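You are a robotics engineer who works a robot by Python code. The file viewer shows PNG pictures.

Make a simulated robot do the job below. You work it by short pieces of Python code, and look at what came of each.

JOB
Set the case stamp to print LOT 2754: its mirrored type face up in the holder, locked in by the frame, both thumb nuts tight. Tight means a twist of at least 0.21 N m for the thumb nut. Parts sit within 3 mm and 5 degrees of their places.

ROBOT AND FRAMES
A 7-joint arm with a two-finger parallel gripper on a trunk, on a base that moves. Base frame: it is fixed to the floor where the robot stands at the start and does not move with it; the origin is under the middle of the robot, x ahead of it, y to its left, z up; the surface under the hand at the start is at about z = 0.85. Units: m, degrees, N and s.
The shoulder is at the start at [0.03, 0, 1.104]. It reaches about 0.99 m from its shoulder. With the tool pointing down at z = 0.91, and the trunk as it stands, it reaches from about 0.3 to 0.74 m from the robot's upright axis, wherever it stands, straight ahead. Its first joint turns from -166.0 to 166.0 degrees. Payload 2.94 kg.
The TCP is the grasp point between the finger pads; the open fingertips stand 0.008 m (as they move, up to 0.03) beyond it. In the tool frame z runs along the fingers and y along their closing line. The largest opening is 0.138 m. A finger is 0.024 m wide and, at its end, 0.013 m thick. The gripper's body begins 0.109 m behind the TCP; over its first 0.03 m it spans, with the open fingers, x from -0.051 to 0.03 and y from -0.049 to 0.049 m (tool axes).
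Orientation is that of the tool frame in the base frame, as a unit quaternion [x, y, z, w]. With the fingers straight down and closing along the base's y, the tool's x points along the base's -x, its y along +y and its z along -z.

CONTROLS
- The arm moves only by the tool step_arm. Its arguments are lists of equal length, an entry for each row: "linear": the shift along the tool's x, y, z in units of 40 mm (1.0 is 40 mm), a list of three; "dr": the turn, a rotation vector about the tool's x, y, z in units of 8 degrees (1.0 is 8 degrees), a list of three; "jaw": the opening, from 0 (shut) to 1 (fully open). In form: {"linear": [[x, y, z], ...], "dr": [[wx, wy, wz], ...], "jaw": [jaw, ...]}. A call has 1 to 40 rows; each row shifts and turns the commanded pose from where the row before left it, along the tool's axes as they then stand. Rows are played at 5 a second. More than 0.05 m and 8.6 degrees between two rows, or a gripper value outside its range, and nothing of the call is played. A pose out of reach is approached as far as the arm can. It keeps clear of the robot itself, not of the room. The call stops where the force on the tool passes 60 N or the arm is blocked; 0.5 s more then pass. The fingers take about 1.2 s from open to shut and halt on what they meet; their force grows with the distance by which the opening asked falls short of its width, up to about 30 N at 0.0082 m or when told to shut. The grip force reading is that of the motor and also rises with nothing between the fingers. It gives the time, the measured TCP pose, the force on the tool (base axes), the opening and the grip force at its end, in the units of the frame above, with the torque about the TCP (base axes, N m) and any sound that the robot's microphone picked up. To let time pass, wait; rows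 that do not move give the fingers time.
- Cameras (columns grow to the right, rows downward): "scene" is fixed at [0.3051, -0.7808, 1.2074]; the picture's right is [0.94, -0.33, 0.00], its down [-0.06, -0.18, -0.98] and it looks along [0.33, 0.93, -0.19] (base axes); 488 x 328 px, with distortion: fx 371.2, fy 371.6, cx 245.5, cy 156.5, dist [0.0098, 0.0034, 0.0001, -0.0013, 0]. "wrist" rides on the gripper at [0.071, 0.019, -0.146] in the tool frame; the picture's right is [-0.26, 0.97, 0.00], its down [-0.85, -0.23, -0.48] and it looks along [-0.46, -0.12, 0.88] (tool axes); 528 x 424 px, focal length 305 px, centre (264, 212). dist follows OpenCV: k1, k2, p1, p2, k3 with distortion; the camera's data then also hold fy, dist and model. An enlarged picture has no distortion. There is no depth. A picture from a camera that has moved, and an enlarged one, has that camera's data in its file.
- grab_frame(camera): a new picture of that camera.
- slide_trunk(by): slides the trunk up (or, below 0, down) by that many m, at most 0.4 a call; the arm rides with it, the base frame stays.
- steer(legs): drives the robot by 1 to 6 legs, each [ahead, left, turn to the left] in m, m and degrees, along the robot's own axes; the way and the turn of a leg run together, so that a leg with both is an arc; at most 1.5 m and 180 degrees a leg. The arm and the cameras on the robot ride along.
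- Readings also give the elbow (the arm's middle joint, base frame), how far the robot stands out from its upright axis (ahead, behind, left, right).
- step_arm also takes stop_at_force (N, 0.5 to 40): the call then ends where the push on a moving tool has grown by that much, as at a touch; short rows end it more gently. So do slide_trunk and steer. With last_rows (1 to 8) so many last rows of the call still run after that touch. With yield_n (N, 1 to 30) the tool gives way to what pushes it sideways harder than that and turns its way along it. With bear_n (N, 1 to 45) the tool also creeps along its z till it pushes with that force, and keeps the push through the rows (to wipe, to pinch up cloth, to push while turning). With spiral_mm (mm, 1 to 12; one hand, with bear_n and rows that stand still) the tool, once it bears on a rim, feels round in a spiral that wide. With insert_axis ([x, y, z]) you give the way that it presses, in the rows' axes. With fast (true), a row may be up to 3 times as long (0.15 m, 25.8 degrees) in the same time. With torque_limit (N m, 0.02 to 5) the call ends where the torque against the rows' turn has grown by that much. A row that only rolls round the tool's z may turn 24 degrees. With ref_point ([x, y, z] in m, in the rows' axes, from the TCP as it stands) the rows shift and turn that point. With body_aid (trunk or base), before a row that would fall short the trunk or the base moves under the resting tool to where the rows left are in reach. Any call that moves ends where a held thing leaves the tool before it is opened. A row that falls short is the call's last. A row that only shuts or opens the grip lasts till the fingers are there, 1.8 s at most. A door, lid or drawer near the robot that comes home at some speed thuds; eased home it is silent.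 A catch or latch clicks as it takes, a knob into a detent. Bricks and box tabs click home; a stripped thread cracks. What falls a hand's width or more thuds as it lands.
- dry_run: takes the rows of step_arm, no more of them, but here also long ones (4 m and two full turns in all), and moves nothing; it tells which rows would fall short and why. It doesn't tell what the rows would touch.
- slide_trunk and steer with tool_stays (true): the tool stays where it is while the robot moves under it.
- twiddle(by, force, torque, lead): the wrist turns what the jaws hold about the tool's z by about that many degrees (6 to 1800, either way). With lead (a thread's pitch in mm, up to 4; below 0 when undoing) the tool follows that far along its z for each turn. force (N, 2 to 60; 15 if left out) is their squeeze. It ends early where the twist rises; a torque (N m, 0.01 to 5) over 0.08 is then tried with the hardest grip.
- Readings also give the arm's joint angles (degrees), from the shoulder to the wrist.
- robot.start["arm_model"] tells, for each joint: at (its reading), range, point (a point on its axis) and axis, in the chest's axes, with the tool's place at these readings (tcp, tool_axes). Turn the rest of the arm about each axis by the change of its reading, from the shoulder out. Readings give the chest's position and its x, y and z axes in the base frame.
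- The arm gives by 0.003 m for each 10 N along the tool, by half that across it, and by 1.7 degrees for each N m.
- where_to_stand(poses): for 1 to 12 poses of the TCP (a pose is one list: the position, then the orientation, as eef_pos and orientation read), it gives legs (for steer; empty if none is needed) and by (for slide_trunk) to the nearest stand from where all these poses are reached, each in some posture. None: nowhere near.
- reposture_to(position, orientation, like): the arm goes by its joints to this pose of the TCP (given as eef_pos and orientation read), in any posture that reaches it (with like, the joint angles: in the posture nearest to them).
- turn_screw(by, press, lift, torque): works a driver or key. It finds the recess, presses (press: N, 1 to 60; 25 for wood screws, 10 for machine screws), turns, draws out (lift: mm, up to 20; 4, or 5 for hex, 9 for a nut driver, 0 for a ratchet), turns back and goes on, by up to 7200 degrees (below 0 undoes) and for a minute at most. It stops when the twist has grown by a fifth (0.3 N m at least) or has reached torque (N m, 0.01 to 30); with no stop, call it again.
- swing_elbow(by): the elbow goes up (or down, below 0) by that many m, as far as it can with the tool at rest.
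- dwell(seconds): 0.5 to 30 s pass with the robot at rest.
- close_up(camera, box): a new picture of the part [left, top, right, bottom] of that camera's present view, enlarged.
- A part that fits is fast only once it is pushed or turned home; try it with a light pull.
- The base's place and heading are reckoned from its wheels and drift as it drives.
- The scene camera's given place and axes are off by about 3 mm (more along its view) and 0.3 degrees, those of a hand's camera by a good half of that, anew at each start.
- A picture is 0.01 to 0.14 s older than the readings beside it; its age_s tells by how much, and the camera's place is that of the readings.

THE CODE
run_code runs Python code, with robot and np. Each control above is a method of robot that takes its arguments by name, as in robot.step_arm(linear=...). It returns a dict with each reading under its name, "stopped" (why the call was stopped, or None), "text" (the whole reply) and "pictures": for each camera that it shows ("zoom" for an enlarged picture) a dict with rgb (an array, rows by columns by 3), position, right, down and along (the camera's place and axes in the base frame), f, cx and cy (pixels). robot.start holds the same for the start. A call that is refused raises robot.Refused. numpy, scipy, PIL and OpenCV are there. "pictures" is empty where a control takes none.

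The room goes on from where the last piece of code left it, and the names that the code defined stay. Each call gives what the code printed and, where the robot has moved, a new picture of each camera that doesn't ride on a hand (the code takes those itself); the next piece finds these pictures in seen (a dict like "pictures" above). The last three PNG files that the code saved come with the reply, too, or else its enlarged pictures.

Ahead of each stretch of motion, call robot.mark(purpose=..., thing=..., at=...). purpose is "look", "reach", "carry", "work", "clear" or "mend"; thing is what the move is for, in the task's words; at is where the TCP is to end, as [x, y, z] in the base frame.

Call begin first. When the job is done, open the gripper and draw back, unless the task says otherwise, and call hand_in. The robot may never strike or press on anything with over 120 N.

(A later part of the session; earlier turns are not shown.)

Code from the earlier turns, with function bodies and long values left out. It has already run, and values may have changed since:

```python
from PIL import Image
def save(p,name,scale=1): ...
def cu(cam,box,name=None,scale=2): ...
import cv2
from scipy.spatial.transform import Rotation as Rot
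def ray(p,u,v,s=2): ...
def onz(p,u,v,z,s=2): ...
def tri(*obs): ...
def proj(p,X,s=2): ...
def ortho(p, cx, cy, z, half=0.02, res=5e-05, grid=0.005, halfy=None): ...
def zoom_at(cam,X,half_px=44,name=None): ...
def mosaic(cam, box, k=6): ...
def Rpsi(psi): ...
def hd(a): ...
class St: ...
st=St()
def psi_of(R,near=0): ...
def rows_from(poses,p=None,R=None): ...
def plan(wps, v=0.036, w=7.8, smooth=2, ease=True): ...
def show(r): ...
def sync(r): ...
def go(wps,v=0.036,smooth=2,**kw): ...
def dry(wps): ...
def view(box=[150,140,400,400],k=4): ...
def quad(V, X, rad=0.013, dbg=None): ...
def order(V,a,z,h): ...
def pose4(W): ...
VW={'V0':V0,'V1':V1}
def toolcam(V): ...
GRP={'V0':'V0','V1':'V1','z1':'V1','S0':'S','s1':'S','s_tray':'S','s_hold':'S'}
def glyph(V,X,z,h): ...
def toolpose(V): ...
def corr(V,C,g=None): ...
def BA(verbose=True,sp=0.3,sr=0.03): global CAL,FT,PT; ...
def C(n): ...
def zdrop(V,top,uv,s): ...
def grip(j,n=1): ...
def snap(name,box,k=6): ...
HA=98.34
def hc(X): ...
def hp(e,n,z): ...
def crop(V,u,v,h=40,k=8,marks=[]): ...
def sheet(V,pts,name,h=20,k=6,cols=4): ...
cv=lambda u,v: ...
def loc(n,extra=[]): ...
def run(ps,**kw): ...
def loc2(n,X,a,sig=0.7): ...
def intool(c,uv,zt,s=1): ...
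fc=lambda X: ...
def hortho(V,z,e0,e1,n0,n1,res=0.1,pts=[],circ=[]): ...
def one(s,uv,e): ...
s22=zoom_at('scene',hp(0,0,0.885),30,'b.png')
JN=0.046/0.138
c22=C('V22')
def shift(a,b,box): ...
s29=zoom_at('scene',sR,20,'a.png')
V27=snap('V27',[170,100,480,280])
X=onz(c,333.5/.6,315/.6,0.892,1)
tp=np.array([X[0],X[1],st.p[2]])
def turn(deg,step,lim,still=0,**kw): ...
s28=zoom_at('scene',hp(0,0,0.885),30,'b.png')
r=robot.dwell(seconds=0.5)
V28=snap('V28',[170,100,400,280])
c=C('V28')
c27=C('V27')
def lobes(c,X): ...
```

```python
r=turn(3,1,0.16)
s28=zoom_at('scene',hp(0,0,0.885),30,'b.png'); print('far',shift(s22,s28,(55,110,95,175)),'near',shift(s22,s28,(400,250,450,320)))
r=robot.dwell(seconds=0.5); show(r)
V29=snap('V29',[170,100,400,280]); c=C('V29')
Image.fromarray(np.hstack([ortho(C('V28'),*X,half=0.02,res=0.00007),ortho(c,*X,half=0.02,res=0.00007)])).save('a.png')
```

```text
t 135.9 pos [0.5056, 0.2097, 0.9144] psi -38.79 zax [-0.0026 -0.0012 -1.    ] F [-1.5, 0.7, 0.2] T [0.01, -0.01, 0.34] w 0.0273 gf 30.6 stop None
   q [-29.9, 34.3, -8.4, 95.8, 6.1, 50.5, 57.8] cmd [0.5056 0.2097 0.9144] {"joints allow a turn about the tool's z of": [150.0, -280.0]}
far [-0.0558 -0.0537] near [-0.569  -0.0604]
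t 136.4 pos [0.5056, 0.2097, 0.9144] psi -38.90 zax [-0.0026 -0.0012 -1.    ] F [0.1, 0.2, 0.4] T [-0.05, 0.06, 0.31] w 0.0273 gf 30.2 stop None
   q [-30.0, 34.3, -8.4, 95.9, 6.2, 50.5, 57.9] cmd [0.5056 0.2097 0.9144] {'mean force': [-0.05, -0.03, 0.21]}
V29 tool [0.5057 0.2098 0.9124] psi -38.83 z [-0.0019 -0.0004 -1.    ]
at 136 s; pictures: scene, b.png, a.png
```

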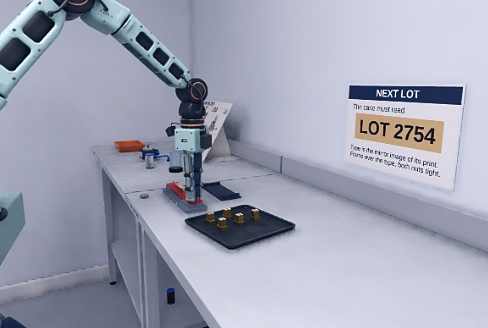

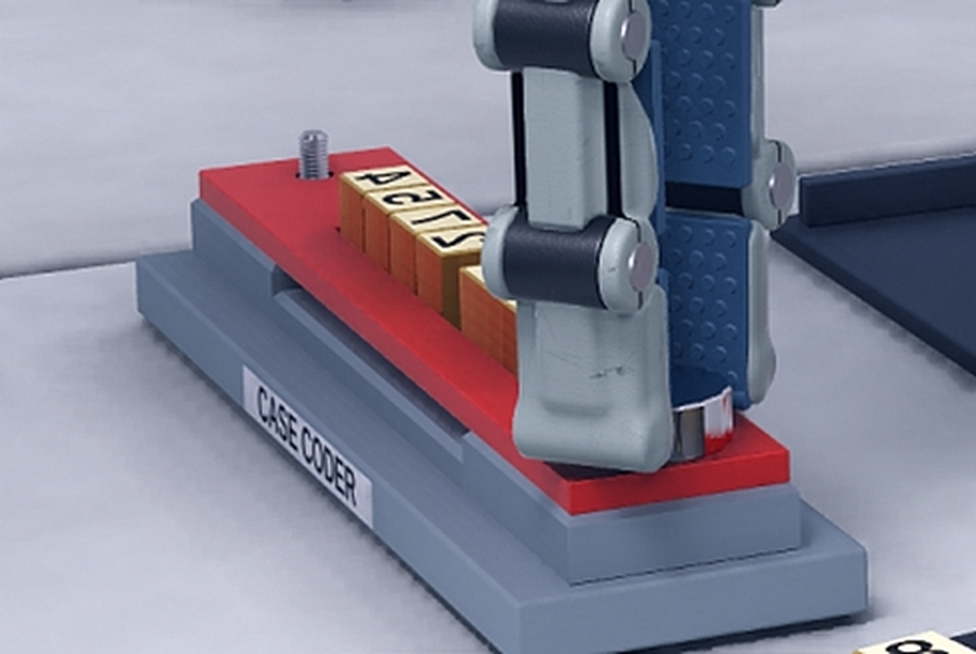

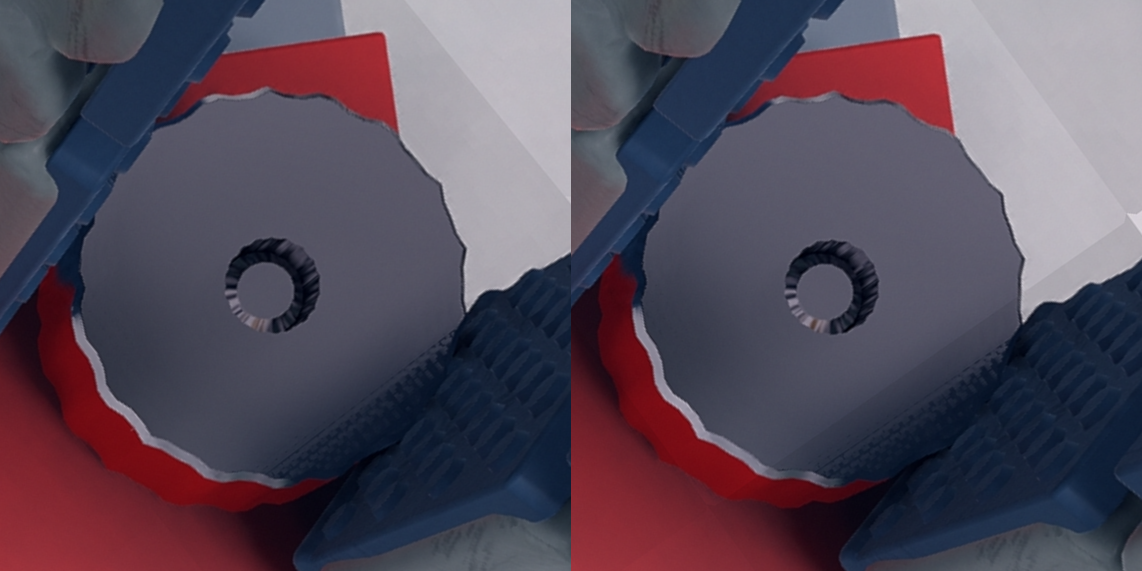

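```python
st.p=np.array([0.5057,0.2088,0.9131]); st.psi=-39.1; st.R=Rpsi(st.psi); st.jaw=0
robot.mark(purpose='clear',thing='first thumb nut',at=[0.5057,0.2088,0.948])
r=grip(0.040/0.138)
nB=PT['nutB']
robot.mark(purpose='reach',thing='second thumb nut',at=[float(nB[0]),float(nB[1]),0.881])
up=st.p.copy(); up[2]=0.948
r=go([(up,st.psi,0.040/0.138,0.02),([nB[0],nB[1],0.94],50,JN),([nB[0],nB[1],0.902],50,JN,0.02)],smooth=1.5)
V30=snap('V30',[170,100,360,260]); save(V30,'a.png',0.9)
s30=zoom_at('scene',[0.44,0.3,0.875],40,'b.png')
```

```text
t 137.2 pos [0.505, 0.2077, 0.9133] psi -39.26 zax [-0.0051 -0.0024 -1.    ] F [0.4, 0.0, 0.3] T [-0.01, -0.01, -0.01] w 0.0405 gf 0.1 stop None
   q [-30.0, 34.3, -8.5, 95.8, 6.2, 50.5, 58.1] cmd [0.5057 0.2088 0.9131] {'mean force': [0.07, -0.08, -0.24], "joints allow a turn about the tool's z of": [150.0, -280.0]}
t 141.0 pos [0.3827, 0.3837, 0.9026] psi 49.80 zax [-0.0001 -0.0045 -1.    ] F [-0.6, -0.8, 0.2] T [-0.02, -0.02, 0.02] w 0.0462 gf 0.1 stop None
   q [-38.0, 36.0, 13.0, 95.8, -10.1, 49.6, 5.4] cmd [0.3831 0.3821 0.902 ] {"joints allow a turn about the tool's z of": [220.0, -210.0]}
V30 tool [0.383  0.3846 0.9021] psi 49.82 z [ 0.0001 -0.0006 -1.    ]
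at 141 s; pictures: scene, a.png, b.png
```

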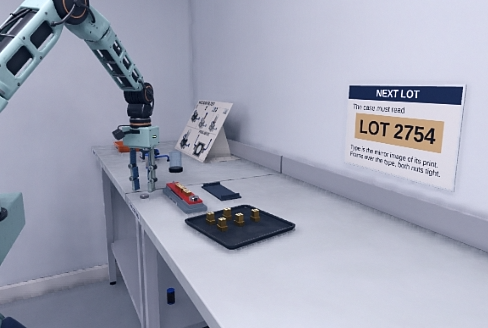

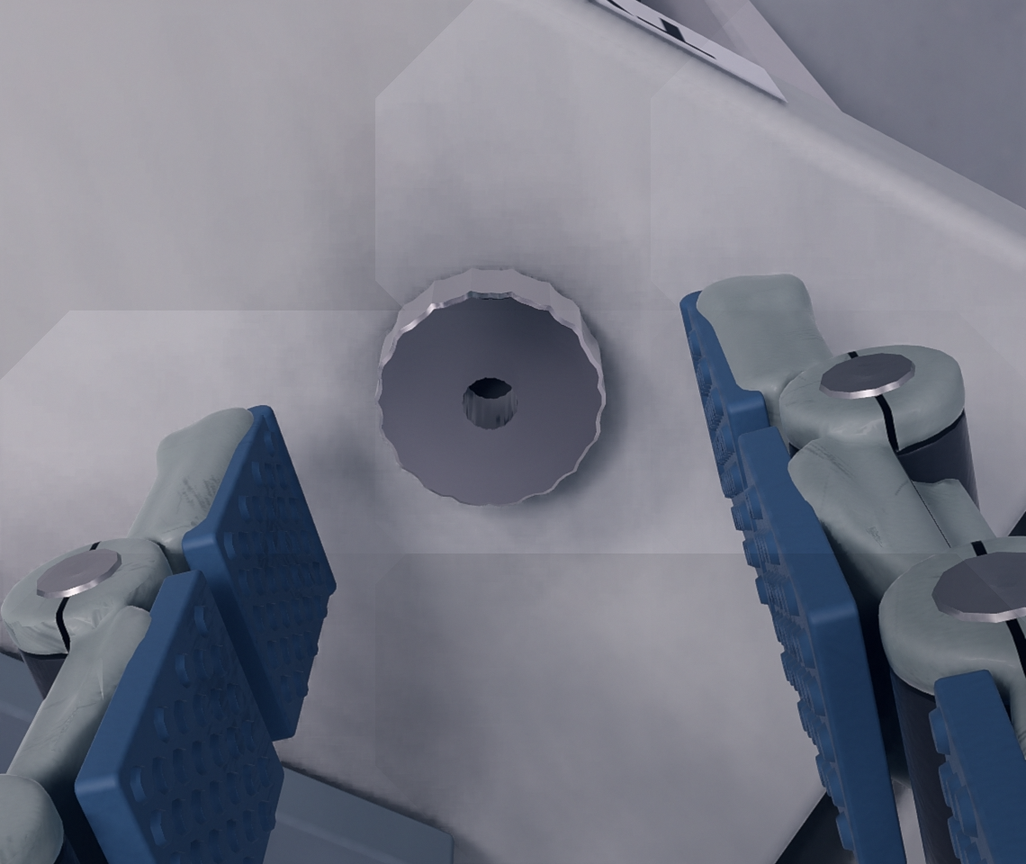

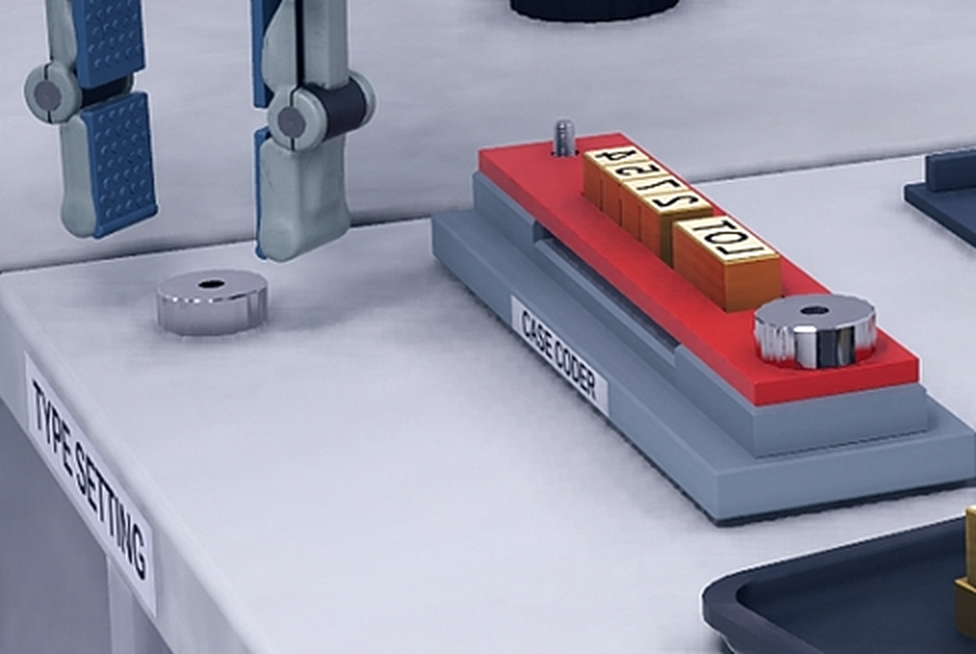

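```python
c=C('V30'); X=onz(c,490,404,0.8599,.9); d=X-c['tp']; print('shift',d)
assert np.linalg.norm(d[:2])<0.004
g=st.p+[d[0],d[1],0]; g[2]=0.8805
r=go([([g[0],g[1],0.892],50,JN,0.01),(g,50,JN,0.008)],smooth=1)
r=grip(0.0)
assert 0.026<r['grip_width']<0.029
V31=snap('V31',[190,120,340,250]); save(V31,'c.png')
sL=PT['studL']
robot.mark(purpose='carry',thing='second thumb nut',at=[float(sL[0]),float(sL[1]),0.917])
up=st.p.copy(); up[2]=0.935
r=go([(up,50,0,0.02),([sL[0],sL[1],0.946],HA,0,0.03),([sL[0],sL[1],0.925],HA,0,0.01)],smooth=1.5)
V32=snap('V32',[150,0,380,280]); save(V32,'a.png',0.8)
s32=zoom_at('scene',sL,20,'b.png')
```

```text
shift [ 0.0007 -0.0014 -0.0422]
t 142.1 pos [0.3829, 0.3818, 0.8805] psi 49.80 zax [ 0.0017 -0.0036 -1.    ] F [-0.3, -0.1, 0.3] T [-0.03, -0.01, -0.01] w 0.0462 gf 0.1 stop None
   q [-38.0, 37.8, 12.5, 96.7, -10.6, 46.8, 5.6] cmd [0.3838 0.3807 0.8805] {"joints allow a turn about the tool's z of": [220.0, -210.0]}
t 142.9 pos [0.3829, 0.3817, 0.8807] psi 49.80 zax [ 0.0017 -0.0036 -1.    ] F [0.0, 0.7, 0.6] T [0.0, 0.01, 0.01] w 0.028 gf 29.6 stop None
   q [-38.1, 37.8, 12.5, 96.7, -10.6, 46.8, 5.6] cmd [0.3838 0.3807 0.8805] {'mean force': [0.24, -0.03, 0.24], "joints allow a turn about the tool's z of": [220.0, -210.0]}
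V31 tool [0.3833 0.3827 0.8799] psi 49.74 z [ 0.0001 -0.0005 -1.    ]
t 145.9 pos [0.4777, 0.4011, 0.9245] psi 98.19 zax [-0.0041 -0.0017 -1.    ] F [-0.2, -0.7, 0.1] T [0.0, 0.02, -0.01] w 0.028 gf 30.2 stop None
   q [-28.5, 47.1, 22.8, 73.4, -18.5, 63.3, -45.1] cmd [0.4778 0.4017 0.925 ] {"joints allow a turn about the tool's z of": [250.0, -140.0]}
V32 tool [0.478  0.4014 0.9252] psi 98.10 z [-0.0045 -0.0014 -1.    ]
at 146 s; pictures: scene, c.png, a.png, b.png
```

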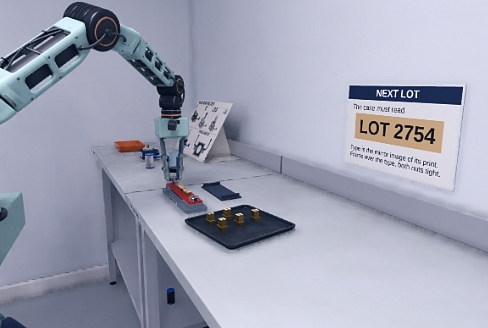

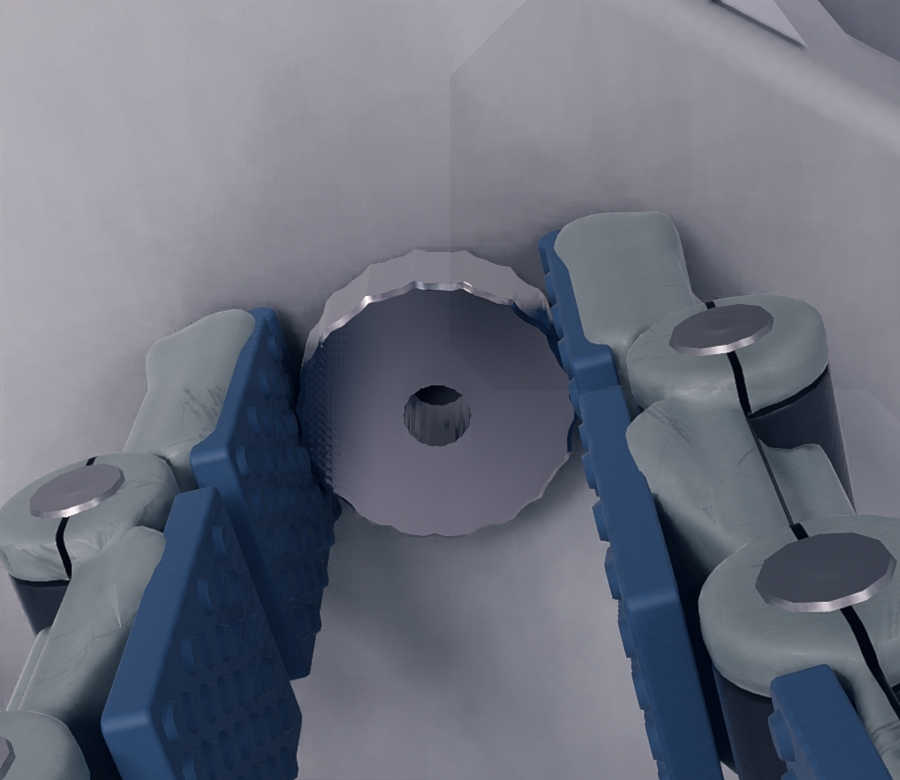

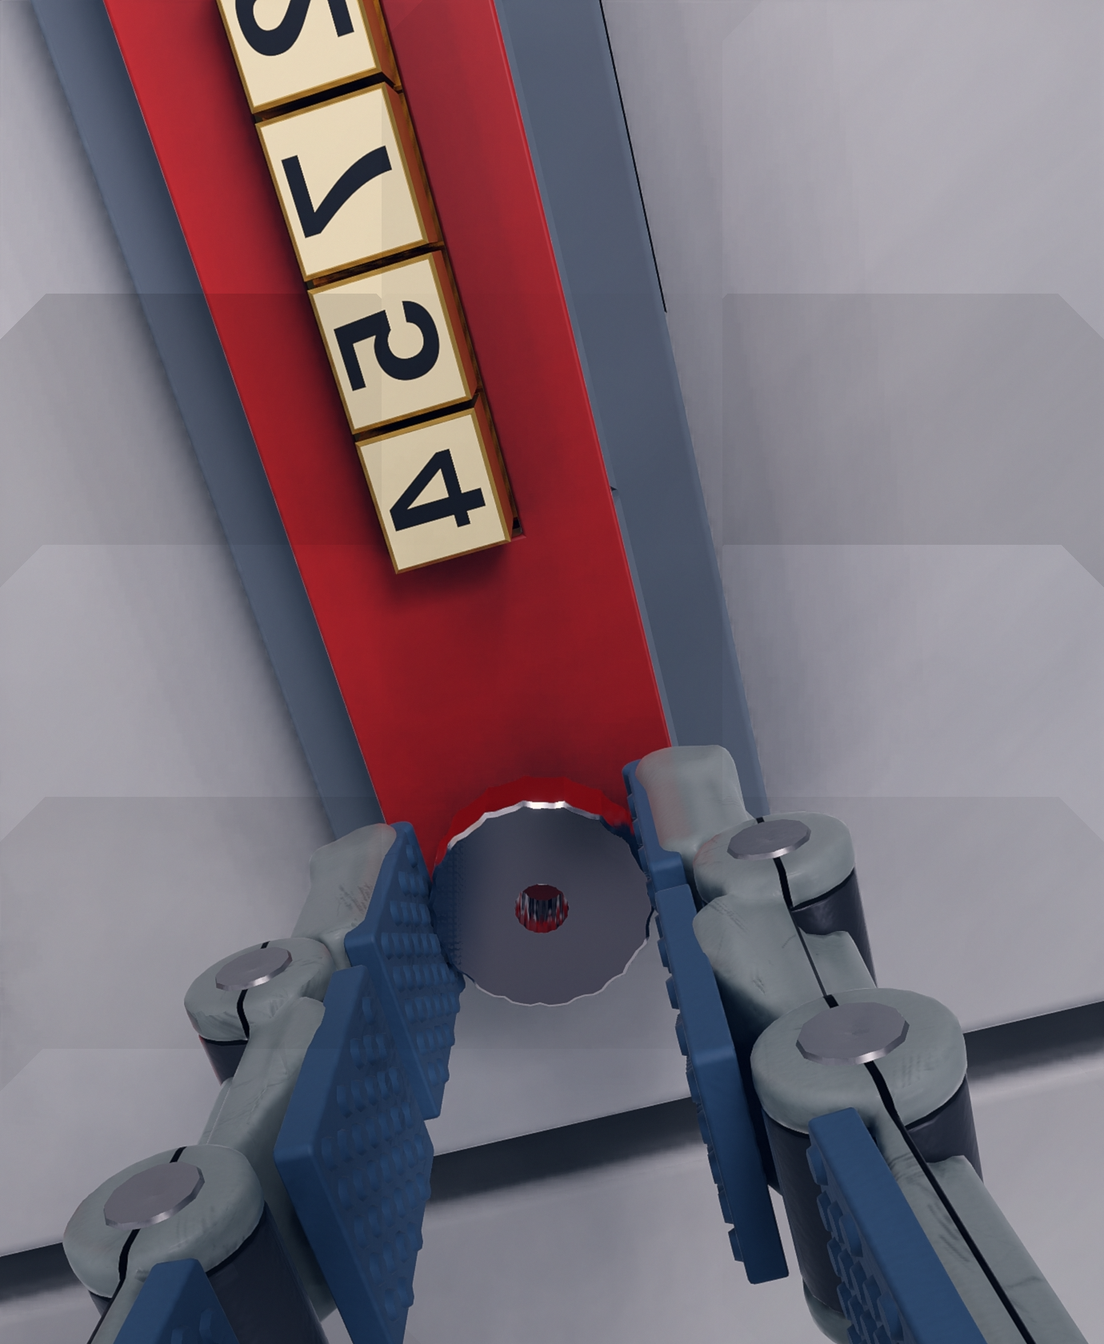

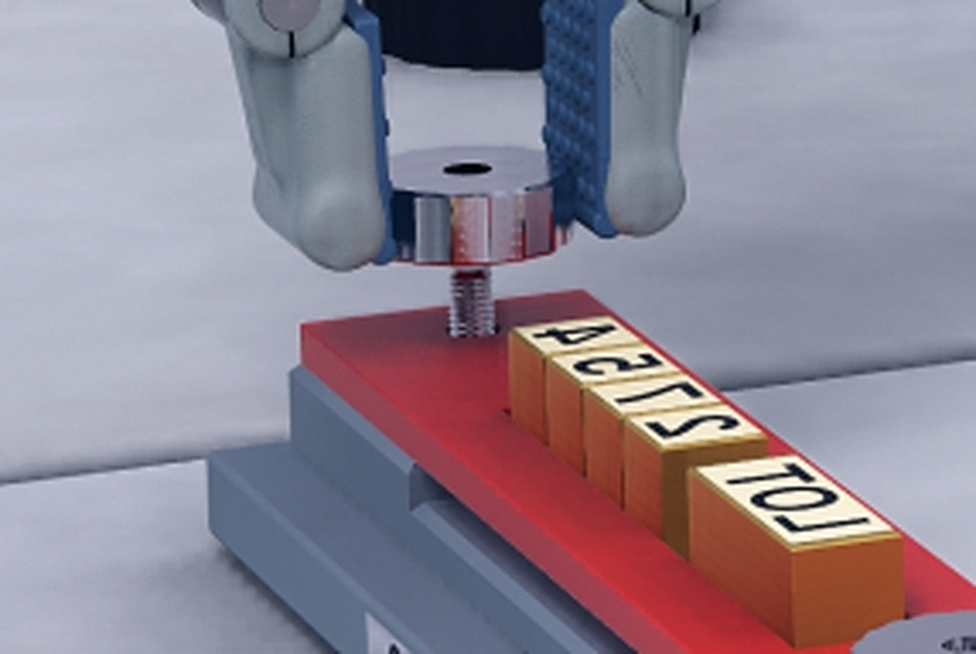

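```python
X=[];aa=[]
for e in (16.8,32.8,48.8):
    a,W=order(c22,quad(c22,hp(e,-0.2,0.8932),0.009),0.8932,8); print('V22',pose4(W)[1:],hc(W.mean(0)))
    c=C('V32'); a,W=order(c,quad(c,hp(e,-0.2,0.8932),0.009),0.8932,8); print('V32',pose4(W)[1:],hc(W.mean(0))); aa+=list(a)
    X+=[hp(e+de,-0.17+dn,0.8932) for de,dn in[(7.02,6.52),(7.02,-6.52),(-7.02,-6.52),(-7.02,6.52)]]
c=loc2('V32',X,aa)
t=intool(c,(542,908),0.0207,.8); print(t*1000,'nut',hc(c['tp']+c['tR']@t),'stud',hc(PT['studL']))
VW['s32']=s32;GRP['s32']='S'; s=C('s32')
print(one(s,(467,169),97),one(s,(471,272),97),one(s,(473,332),97))
```

```text
V22 (np.float64(8.34), np.float64(8.25), np.float64(13.03), np.float64(14.05)) [ 16.87  -0.16 893.2 ]
V32 (np.float64(8.09), np.float64(8.08), np.float64(13.12), np.float64(14.12)) [ 16.27  -0.62 893.2 ]
V22 (np.float64(8.32), np.float64(8.26), np.float64(13.03), np.float64(14.06)) [ 32.89  -0.14 893.2 ]
V32 (np.float64(8.09), np.float64(8.1), np.float64(13.1), np.float64(14.1)) [ 32.32  -0.56 893.2 ]
V22 (np.float64(8.46), np.float64(8.38), np.float64(13.02), np.float64(14.06)) [ 48.9   -0.11 893.2 ]
V32 (np.float64(8.15), np.float64(8.2), np.float64(13.08), np.float64(14.09)) [ 48.37  -0.47 893.2 ]
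loc [ 0.19  0.54 -0.63  0.    0.    0.16] rms 0.39 tool [ 97.08   0.38 924.54] cmd [ 96.96  -0.09 925.  ]
[-0.4278 -0.1109 20.7   ] nut [ 97.49   0.4  903.84] stud [ 96.96  -0.09 890.26]
[ 97.    -0.11 904.15] [ 97.    -0.05 889.78] [ 97.    -0.06 881.38]
at 146 s; pictures: none, as the robot has not moved
```

```python
r=go([(hp(96.45,-0.25,0.9225),HA,0,0.002),(hp(96.45,-0.25,0.9165),HA,0,0.001)],smooth=0.3,stop_at_force=3)
V33=snap('V33',[190,120,340,250]); save(V33,'a.png')
s33=zoom_at('scene',sL,20,'b.png')
```

```text
row fraction 0.8745682112670033
t 148.3 pos [0.479, 0.4028, 0.9166] psi 98.19 zax [-0.0041 -0.0017 -1.    ] F [-1.0, 0.0, -0.2] T [-0.01, -0.06, -0.03] w 0.0276 gf 29.7 stop stopped in row 8: the force on the tool changed by as much as was asked; the commanded pose now lies on the row's line, as far along as the tool got
   q [-28.5, 47.6, 22.7, 73.9, -18.7, 62.2, -44.9] cmd [0.4777 0.4012 0.9166] {"joints allow a turn about the tool's z of": [250.0, -140.0], 'stopped in row 8': "the force on the tool changed by as much as was asked; the commanded pose now lies on the row's line, as far along as the tool got"}
V33 tool [0.4783 0.4005 0.9172] psi 98.13 z [-0.0044  0.0012 -1.    ]
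at 148 s; pictures: scene, a.png, b.png
```

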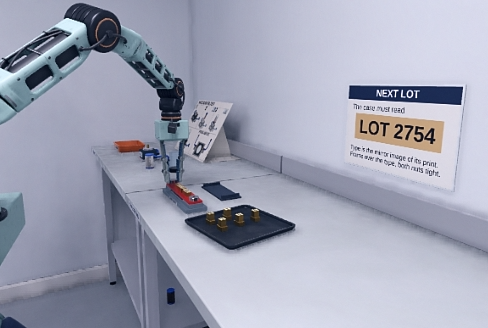

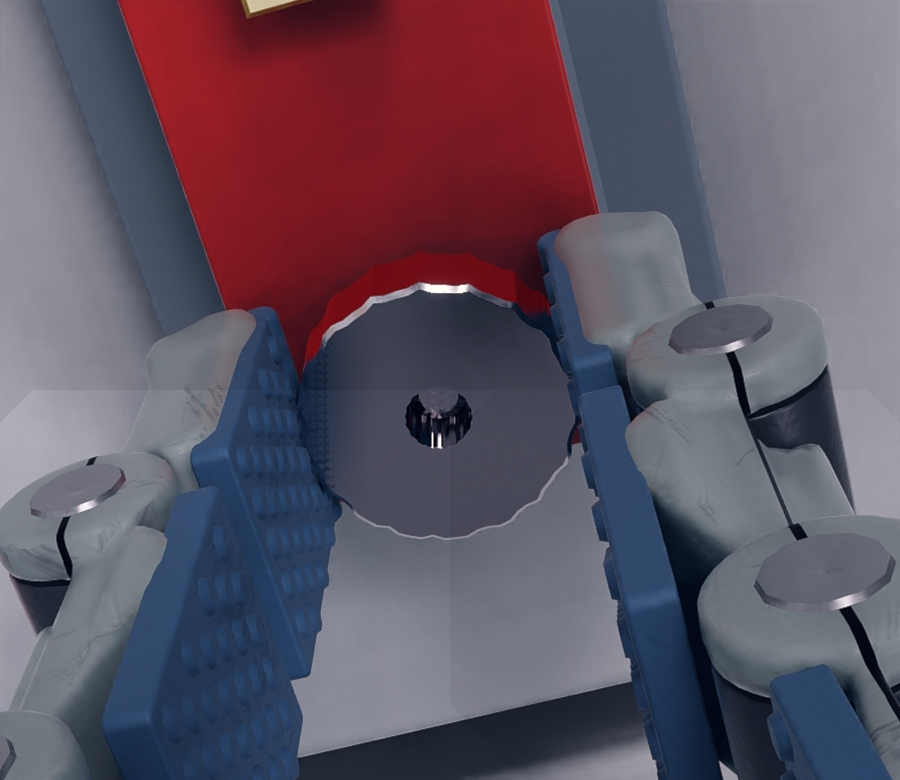

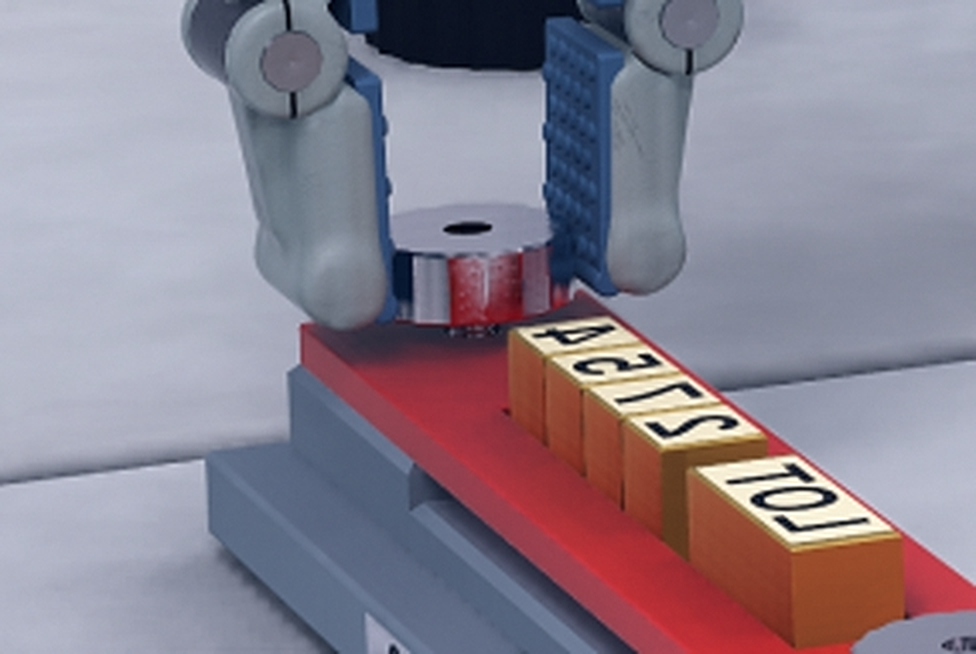

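```python
robot.mark(purpose='work',thing='second thumb nut',at=hp(96.5,-0.25,0.9128).tolist())
r=robot.twiddle(by=1800,force=15,torque=0.07,lead=1.0); st.r=r; print(r['text'])
sync(r); st.jaw=r['grip_width']/0.138
V34=snap('V34',[170,100,400,280]); save(V34,'a.png',0.8)
s34=zoom_at('scene',hp(0,0,0.885),30,'b.png'); print('far',shift(s22,s34,(55,125,95,175)),'near',shift(s22,s34,(400,250,450,320)))
```

```text
t: 202.7
eef_pos: [0.4777, 0.4017, 0.9118]
orientation: [0.1, 0.995, 0.0, -0.006]
ft_force: [-0.5, -0.2, 0.1]
mean force: [0.11, 0.01, 0.17]
ft_torque: [-0.04, 0.0, 0.0]
grip_width: 0.0413
gripper_force: 0.0
joint angles: [-41.8, 46.2, -0.1, 73.7, 0.6, 60.4, 52.9]
elbow: [0.2411, 0.1893, 1.3275]
trunk travel left (down, up): [-0.325, 0.129]
robot x, y, heading: [0.0003, 0.0039, -0.1]
stands out: [0.533, 0.283, 0.457, 0.283]
chest position: [0.0002, -0.0005, 1.1045]
chest axes: [[1.0, 0.0, 0.0], [0.0, 1.0, 0.0], [0.0, 0.0, 1.0]]
fingers rolled: 1428.0
strokes: 10
stopped: the twist at the wrist rose to the torque asked for
V34 tool [0.4784 0.4021 0.9129] psi -11.39 z [-0.0064  0.0037 -1.    ]
far [-0.3402  0.118 ] near [-0.9436  0.3089]
at 203 s; pictures: scene, a.png, b.png
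```

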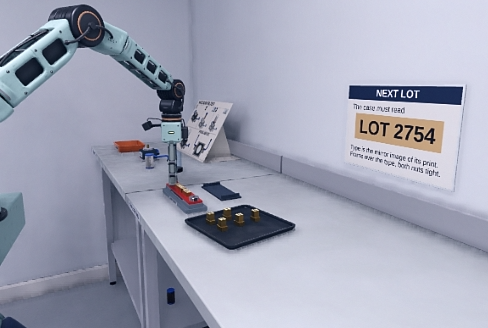

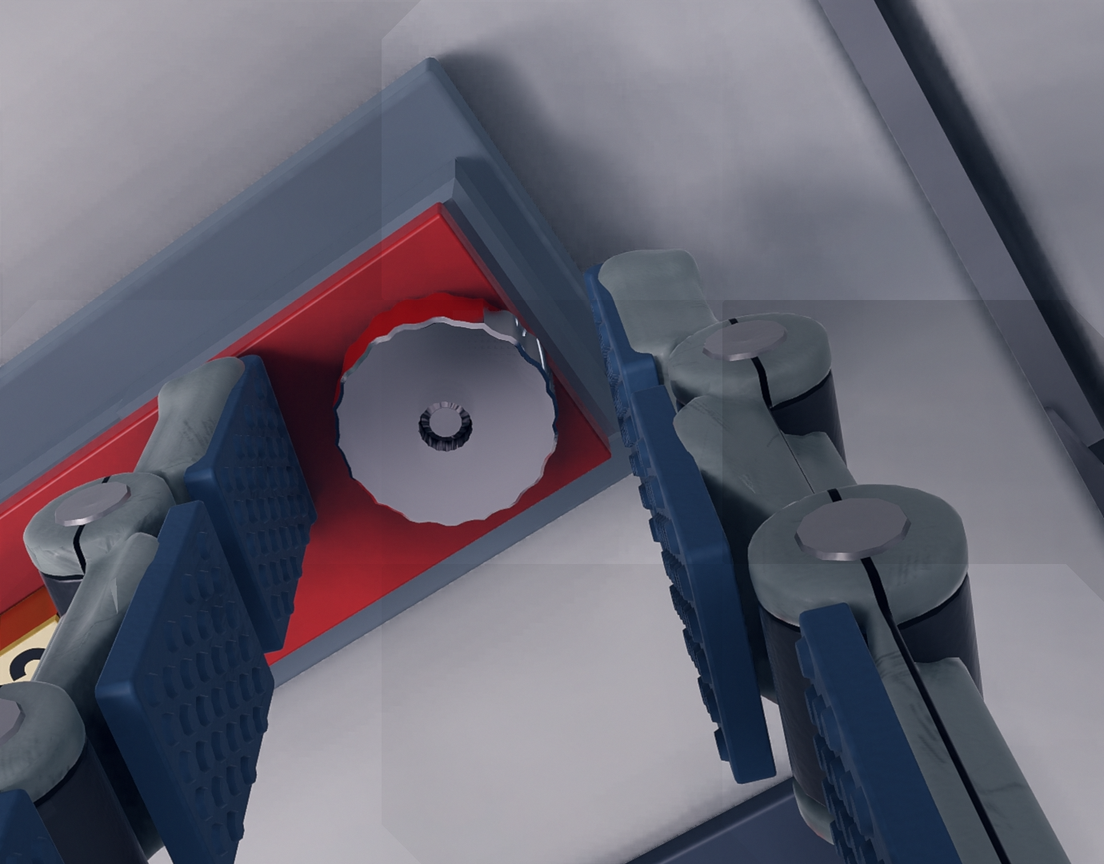

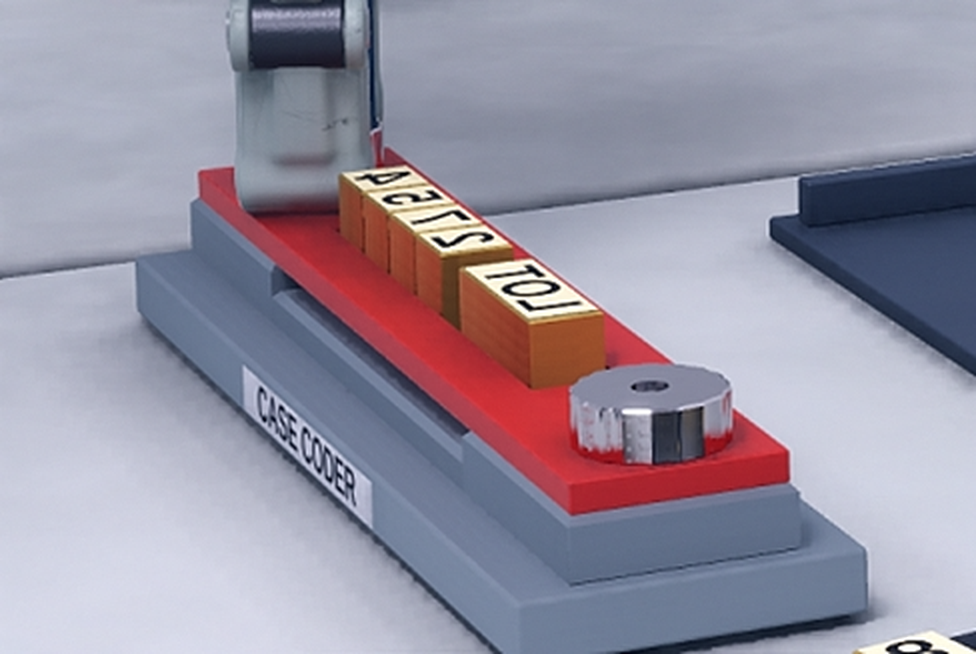

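```python
c=C('V34'); X=onz(c,445.5,426,0.892,.8); t=c['tR'].T@(X-c['tp']); print('nut in tool',t*1000)
assert np.linalg.norm(t[:2])<0.001
st.p=c['tp'].copy(); st.R=Rot.from_matrix(c['tR']); st.psi=-11.39
r=grip(0.0)
r=turn(13,1,0.35)
r=robot.dwell(seconds=0.5); show(r)
V35=snap('V35',[170,100,400,280])
Image.fromarray(np.hstack([ortho(c,*X,half=0.02,res=0.00007),ortho(C('V35'),*X,half=0.02,res=0.00007)])).save('a.png')
s35=zoom_at('scene',hp(0,0,0.885),30,'b.png'); print('far',shift(s22,s35,(55,125,95,175)),'near',shift(s22,s35,(400,250,450,320)))
```

```text
nut in tool [-0.2221 -0.1196 20.8648]
t 203.5 pos [0.4777, 0.4017, 0.9118] psi -11.48 zax [-0.0119  0.0012 -0.9999] F [0.4, -0.4, 0.6] T [0.02, -0.02, 0.0] w 0.0273 gf 29.6 stop None
   q [-41.8, 46.2, -0.1, 73.7, 0.6, 60.4, 52.9] cmd [0.4784 0.4021 0.9129] {'mean force': [0.19, 0.21, -0.12], "joints allow a turn about the tool's z of": [140.0, -250.0]}
t 207.2 pos [0.4777, 0.4017, 0.9118] psi -24.24 zax [-0.0094  0.0041 -0.9999] F [0.3, -0.4, -0.4] T [-0.01, 0.0, 0.27] w 0.0273 gf 30.4 stop None
   q [-43.4, 46.1, -2.9, 73.9, 3.0, 60.3, 64.2] cmd [0.4777 0.4017 0.9118] {"joints allow a turn about the tool's z of": [130.0, -270.0]}
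t 207.7 pos [0.4777, 0.4017, 0.9118] psi -24.37 zax [-0.0094  0.0041 -0.9999] F [-1.0, 0.9, 0.7] T [-0.04, 0.08, 0.18] w 0.0273 gf 29.8 stop None
   q [-43.5, 46.1, -2.9, 73.9, 3.0, 60.3, 64.3] cmd [0.4777 0.4017 0.9118] {'mean force': [-0.12, 0.12, 0.38]}
V35 tool [0.4777 0.4023 0.9122] psi -24.24 z [-0.0073  0.0046 -1.    ]
far [-0.2936  0.0395] near [-0.9702  0.2929]
at 208 s; pictures: scene, a.png, b.png
```

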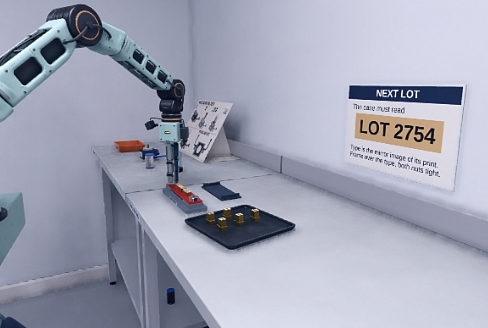

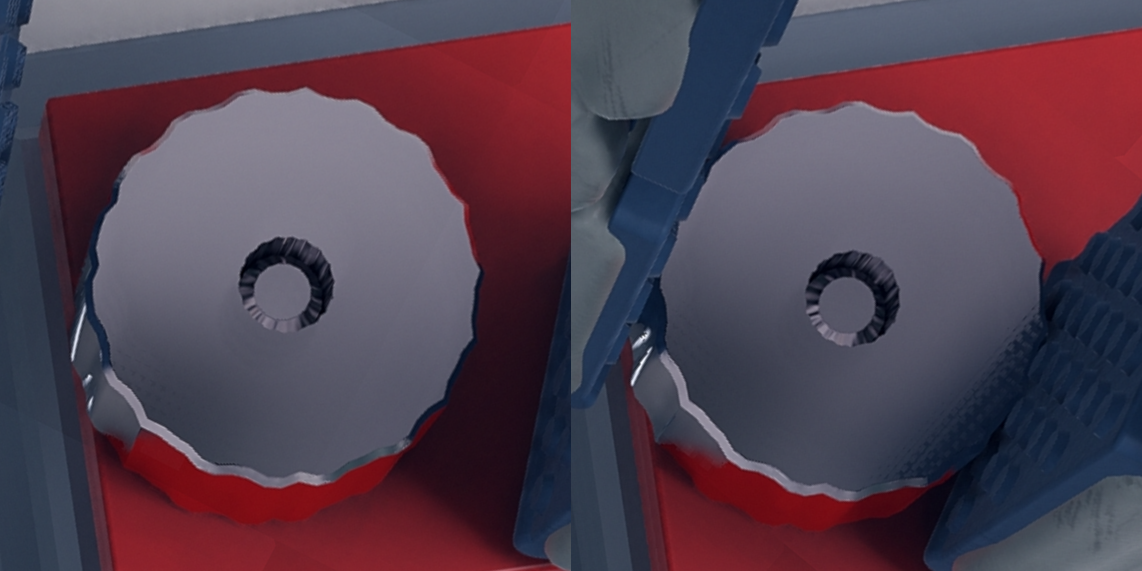

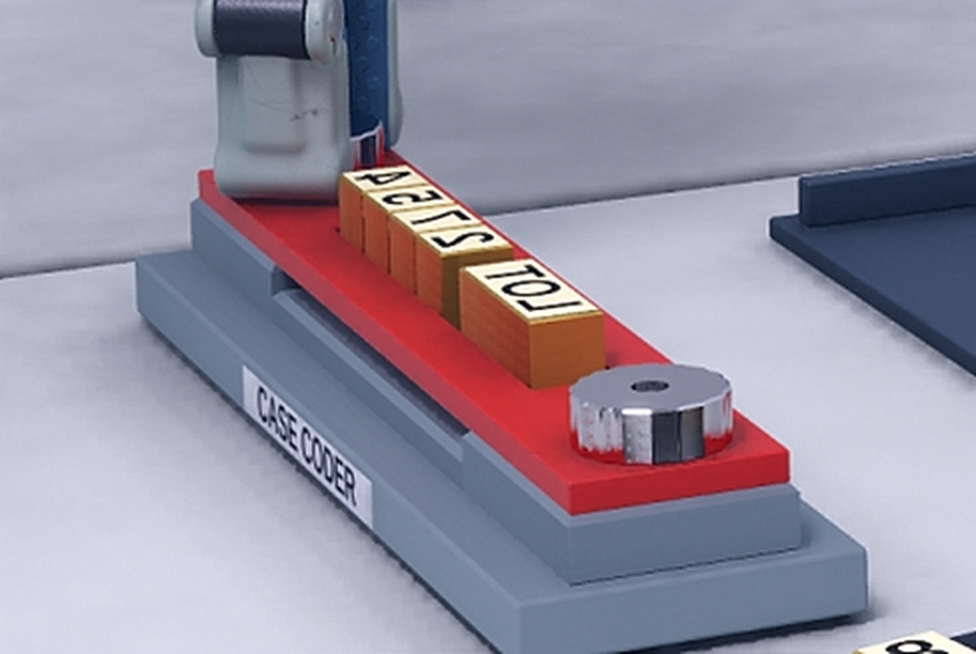

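```python
r=turn(4,1,0.22)
r=robot.dwell(seconds=0.5); show(r)
V36=snap('V36',[170,100,400,280])
Image.fromarray(np.hstack([ortho(C('V35'),*X,half=0.02,res=0.00007),ortho(C('V36'),*X,half=0.02,res=0.00007)])).save('a.png')
s35=zoom_at('scene',hp(0,0,0.885),30,'b.png'); print('far',shift(s22,s35,(55,125,95,175)),'near',shift(s22,s35,(400,250,450,320)))
```

```text
t 208.6 pos [0.4776, 0.4017, 0.9117] psi -27.77 zax [-0.0087  0.0063 -0.9999] F [0.7, 1.9, 0.4] T [0.03, -0.05, 0.3] w 0.0273 gf 29.7 stop None
   q [-43.9, 46.0, -3.6, 74.1, 3.7, 60.1, 67.3] cmd [0.4776 0.4017 0.9117] {"joints allow a turn about the tool's z of": [130.0, -270.0]}
t 209.1 pos [0.4776, 0.4017, 0.9117] psi -27.88 zax [-0.0068  0.0058 -1.    ] F [1.5, 2.8, 0.0] T [0.08, -0.12, 0.25] w 0.0273 gf 29.4 stop None
   q [-43.9, 46.0, -3.7, 74.1, 3.7, 60.1, 67.4] cmd [0.4776 0.4017 0.9117] {'mean force': [1.03, 2.36, 0.25]}
V36 tool [0.4786 0.4024 0.9113] psi -27.85 z [-0.0066  0.0058 -1.    ]
far [-0.2585  0.0382] near [-0.9417  0.3147]
at 209 s; pictures: scene, a.png, b.png
```

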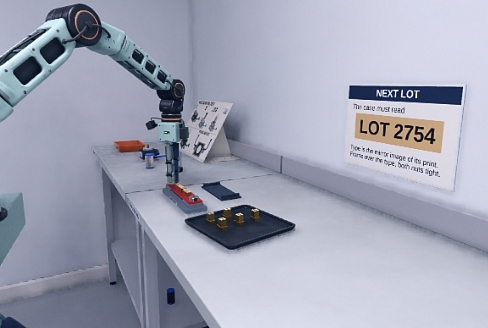

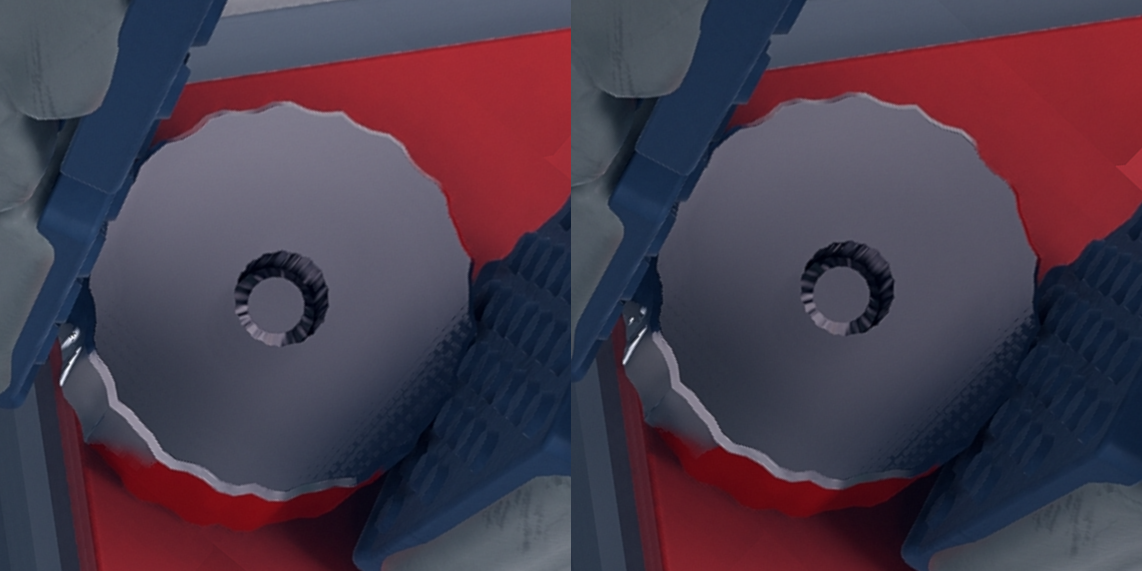

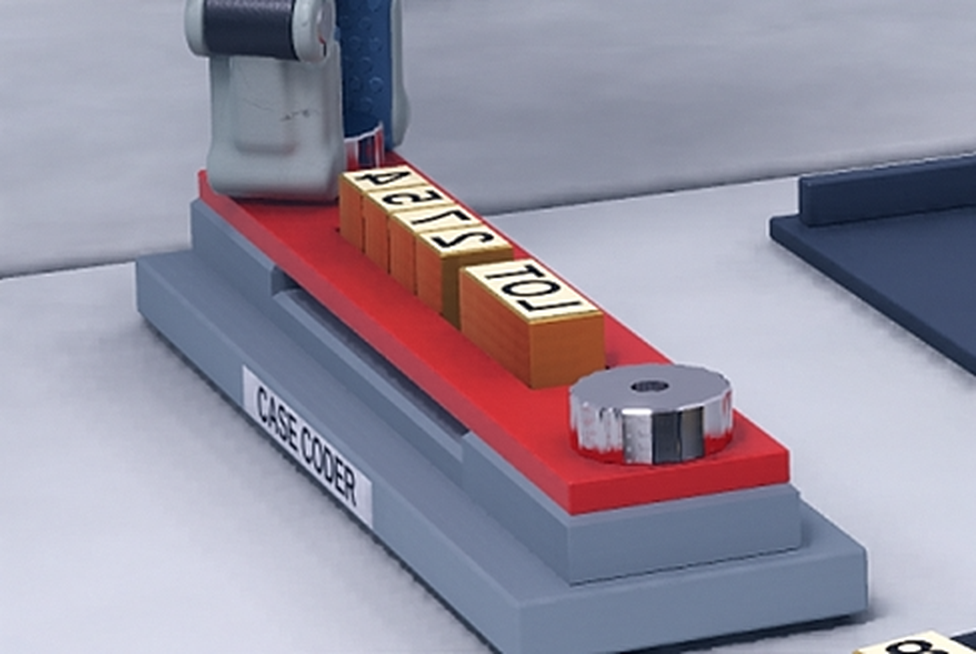

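```python
r=turn(3,1,0.15); t1=r['ft_torque'][2]
r=robot.dwell(seconds=0.5); show(r); print(r['text'])
assert t1>0.28 and r['ft_torque'][2]>0.24
st.jaw=0
end=np.array([0.40,0.34,1.08])
robot.mark(purpose='clear',thing='second thumb nut',at=end.tolist())
r=grip(0.040/0.138)
up=st.p.copy(); up[2]=0.96
r=go([(up,st.psi,0.040/0.138,0.02),(end,-10,0.6)],smooth=1.5)
VE=snap('VE',[100,60,440,330],5); save(VE,'a.png',0.7)
Image.fromarray(hortho(C('VE'),0.8932,-125,125,-40,40,0.17)).save('c.png')
sE=cu('scene',[150,170,300,255],'b.png')
```

```text
t 210.2 pos [0.4776, 0.4019, 0.9117] psi -30.96 zax [-0.0096  0.0027 -1.    ] F [-0.3, 1.0, 1.1] T [0.02, -0.01, 0.37] w 0.0273 gf 30.1 stop None
   q [-44.4, 46.2, -4.4, 73.8, 4.2, 60.4, 70.2] cmd [0.4776 0.4019 0.9117] {"joints allow a turn about the tool's z of": [120.0, -270.0]}
t 210.7 pos [0.4776, 0.4019, 0.9117] psi -31.32 zax [-0.0077  0.0022 -1.    ] F [0.0, 0.3, -0.2] T [0.07, -0.08, 0.28] w 0.0273 gf 30.0 stop None
   q [-44.4, 46.2, -4.4, 73.8, 4.2, 60.4, 70.4] cmd [0.4776 0.4019 0.9117] {'mean force': [0.1, -0.02, 0.26]}
t: 210.7
eef_pos: [0.4776, 0.4019, 0.9117]
orientation: [0.27, 0.963, 0.0, -0.004]
ft_force: [0.0, 0.3, -0.2]
mean force: [0.1, -0.02, 0.26]
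ft_torque: [0.07, -0.08, 0.28]
grip_width: 0.0273
gripper_force: 30.0
joint angles: [-44.4, 46.2, -4.4, 73.8, 4.2, 60.4, 70.4]
elbow: [0.2355, 0.1959, 1.3298]
trunk travel left (down, up): [-0.325, 0.129]
robot x, y, heading: [0.0003, 0.0039, -0.1]
stands out: [0.531, 0.283, 0.48, 0.283]
chest position: [0.0002, -0.0005, 1.1045]
chest axes: [[1.0, 0.0, 0.0], [0.0, 1.0, 0.0], [0.0, 0.0, 1.0]]
t 211.5 pos [0.4776, 0.4018, 0.9118] psi -31.69 zax [-0.0072  0.0041 -1.    ] F [-0.8, -0.2, 0.2] T [0.01, -0.01, -0.01] w 0.0403 gf 0.0 stop None
   q [-44.5, 46.2, -4.5, 73.8, 4.3, 60.4, 70.8] cmd [0.4776 0.4019 0.9117] {'mean force': [0.05, 0.31, -0.15], "joints allow a turn about the tool's z of": [120.0, -270.0]}
t 213.8 pos [0.3993, 0.342, 1.0825] psi -10.55 zax [-0.0022 -0.0018 -1.    ] F [-0.4, -1.0, 0.6] T [0.05, 0.02, 0.03] w 0.0826 gf 0.0 stop None
   q [-43.5, 21.0, -0.9, 86.9, 0.3, 72.3, 53.1] cmd [0.4  0.34 1.08] {"joints allow a turn about the tool's z of": [130.0, -240.0]}
VE tool [0.3996 0.3434 1.0822] psi -10.56 z [ 0.0001 -0.0012 -1.    ]
at 214 s; pictures: scene, a.png, c.png, b.png
```

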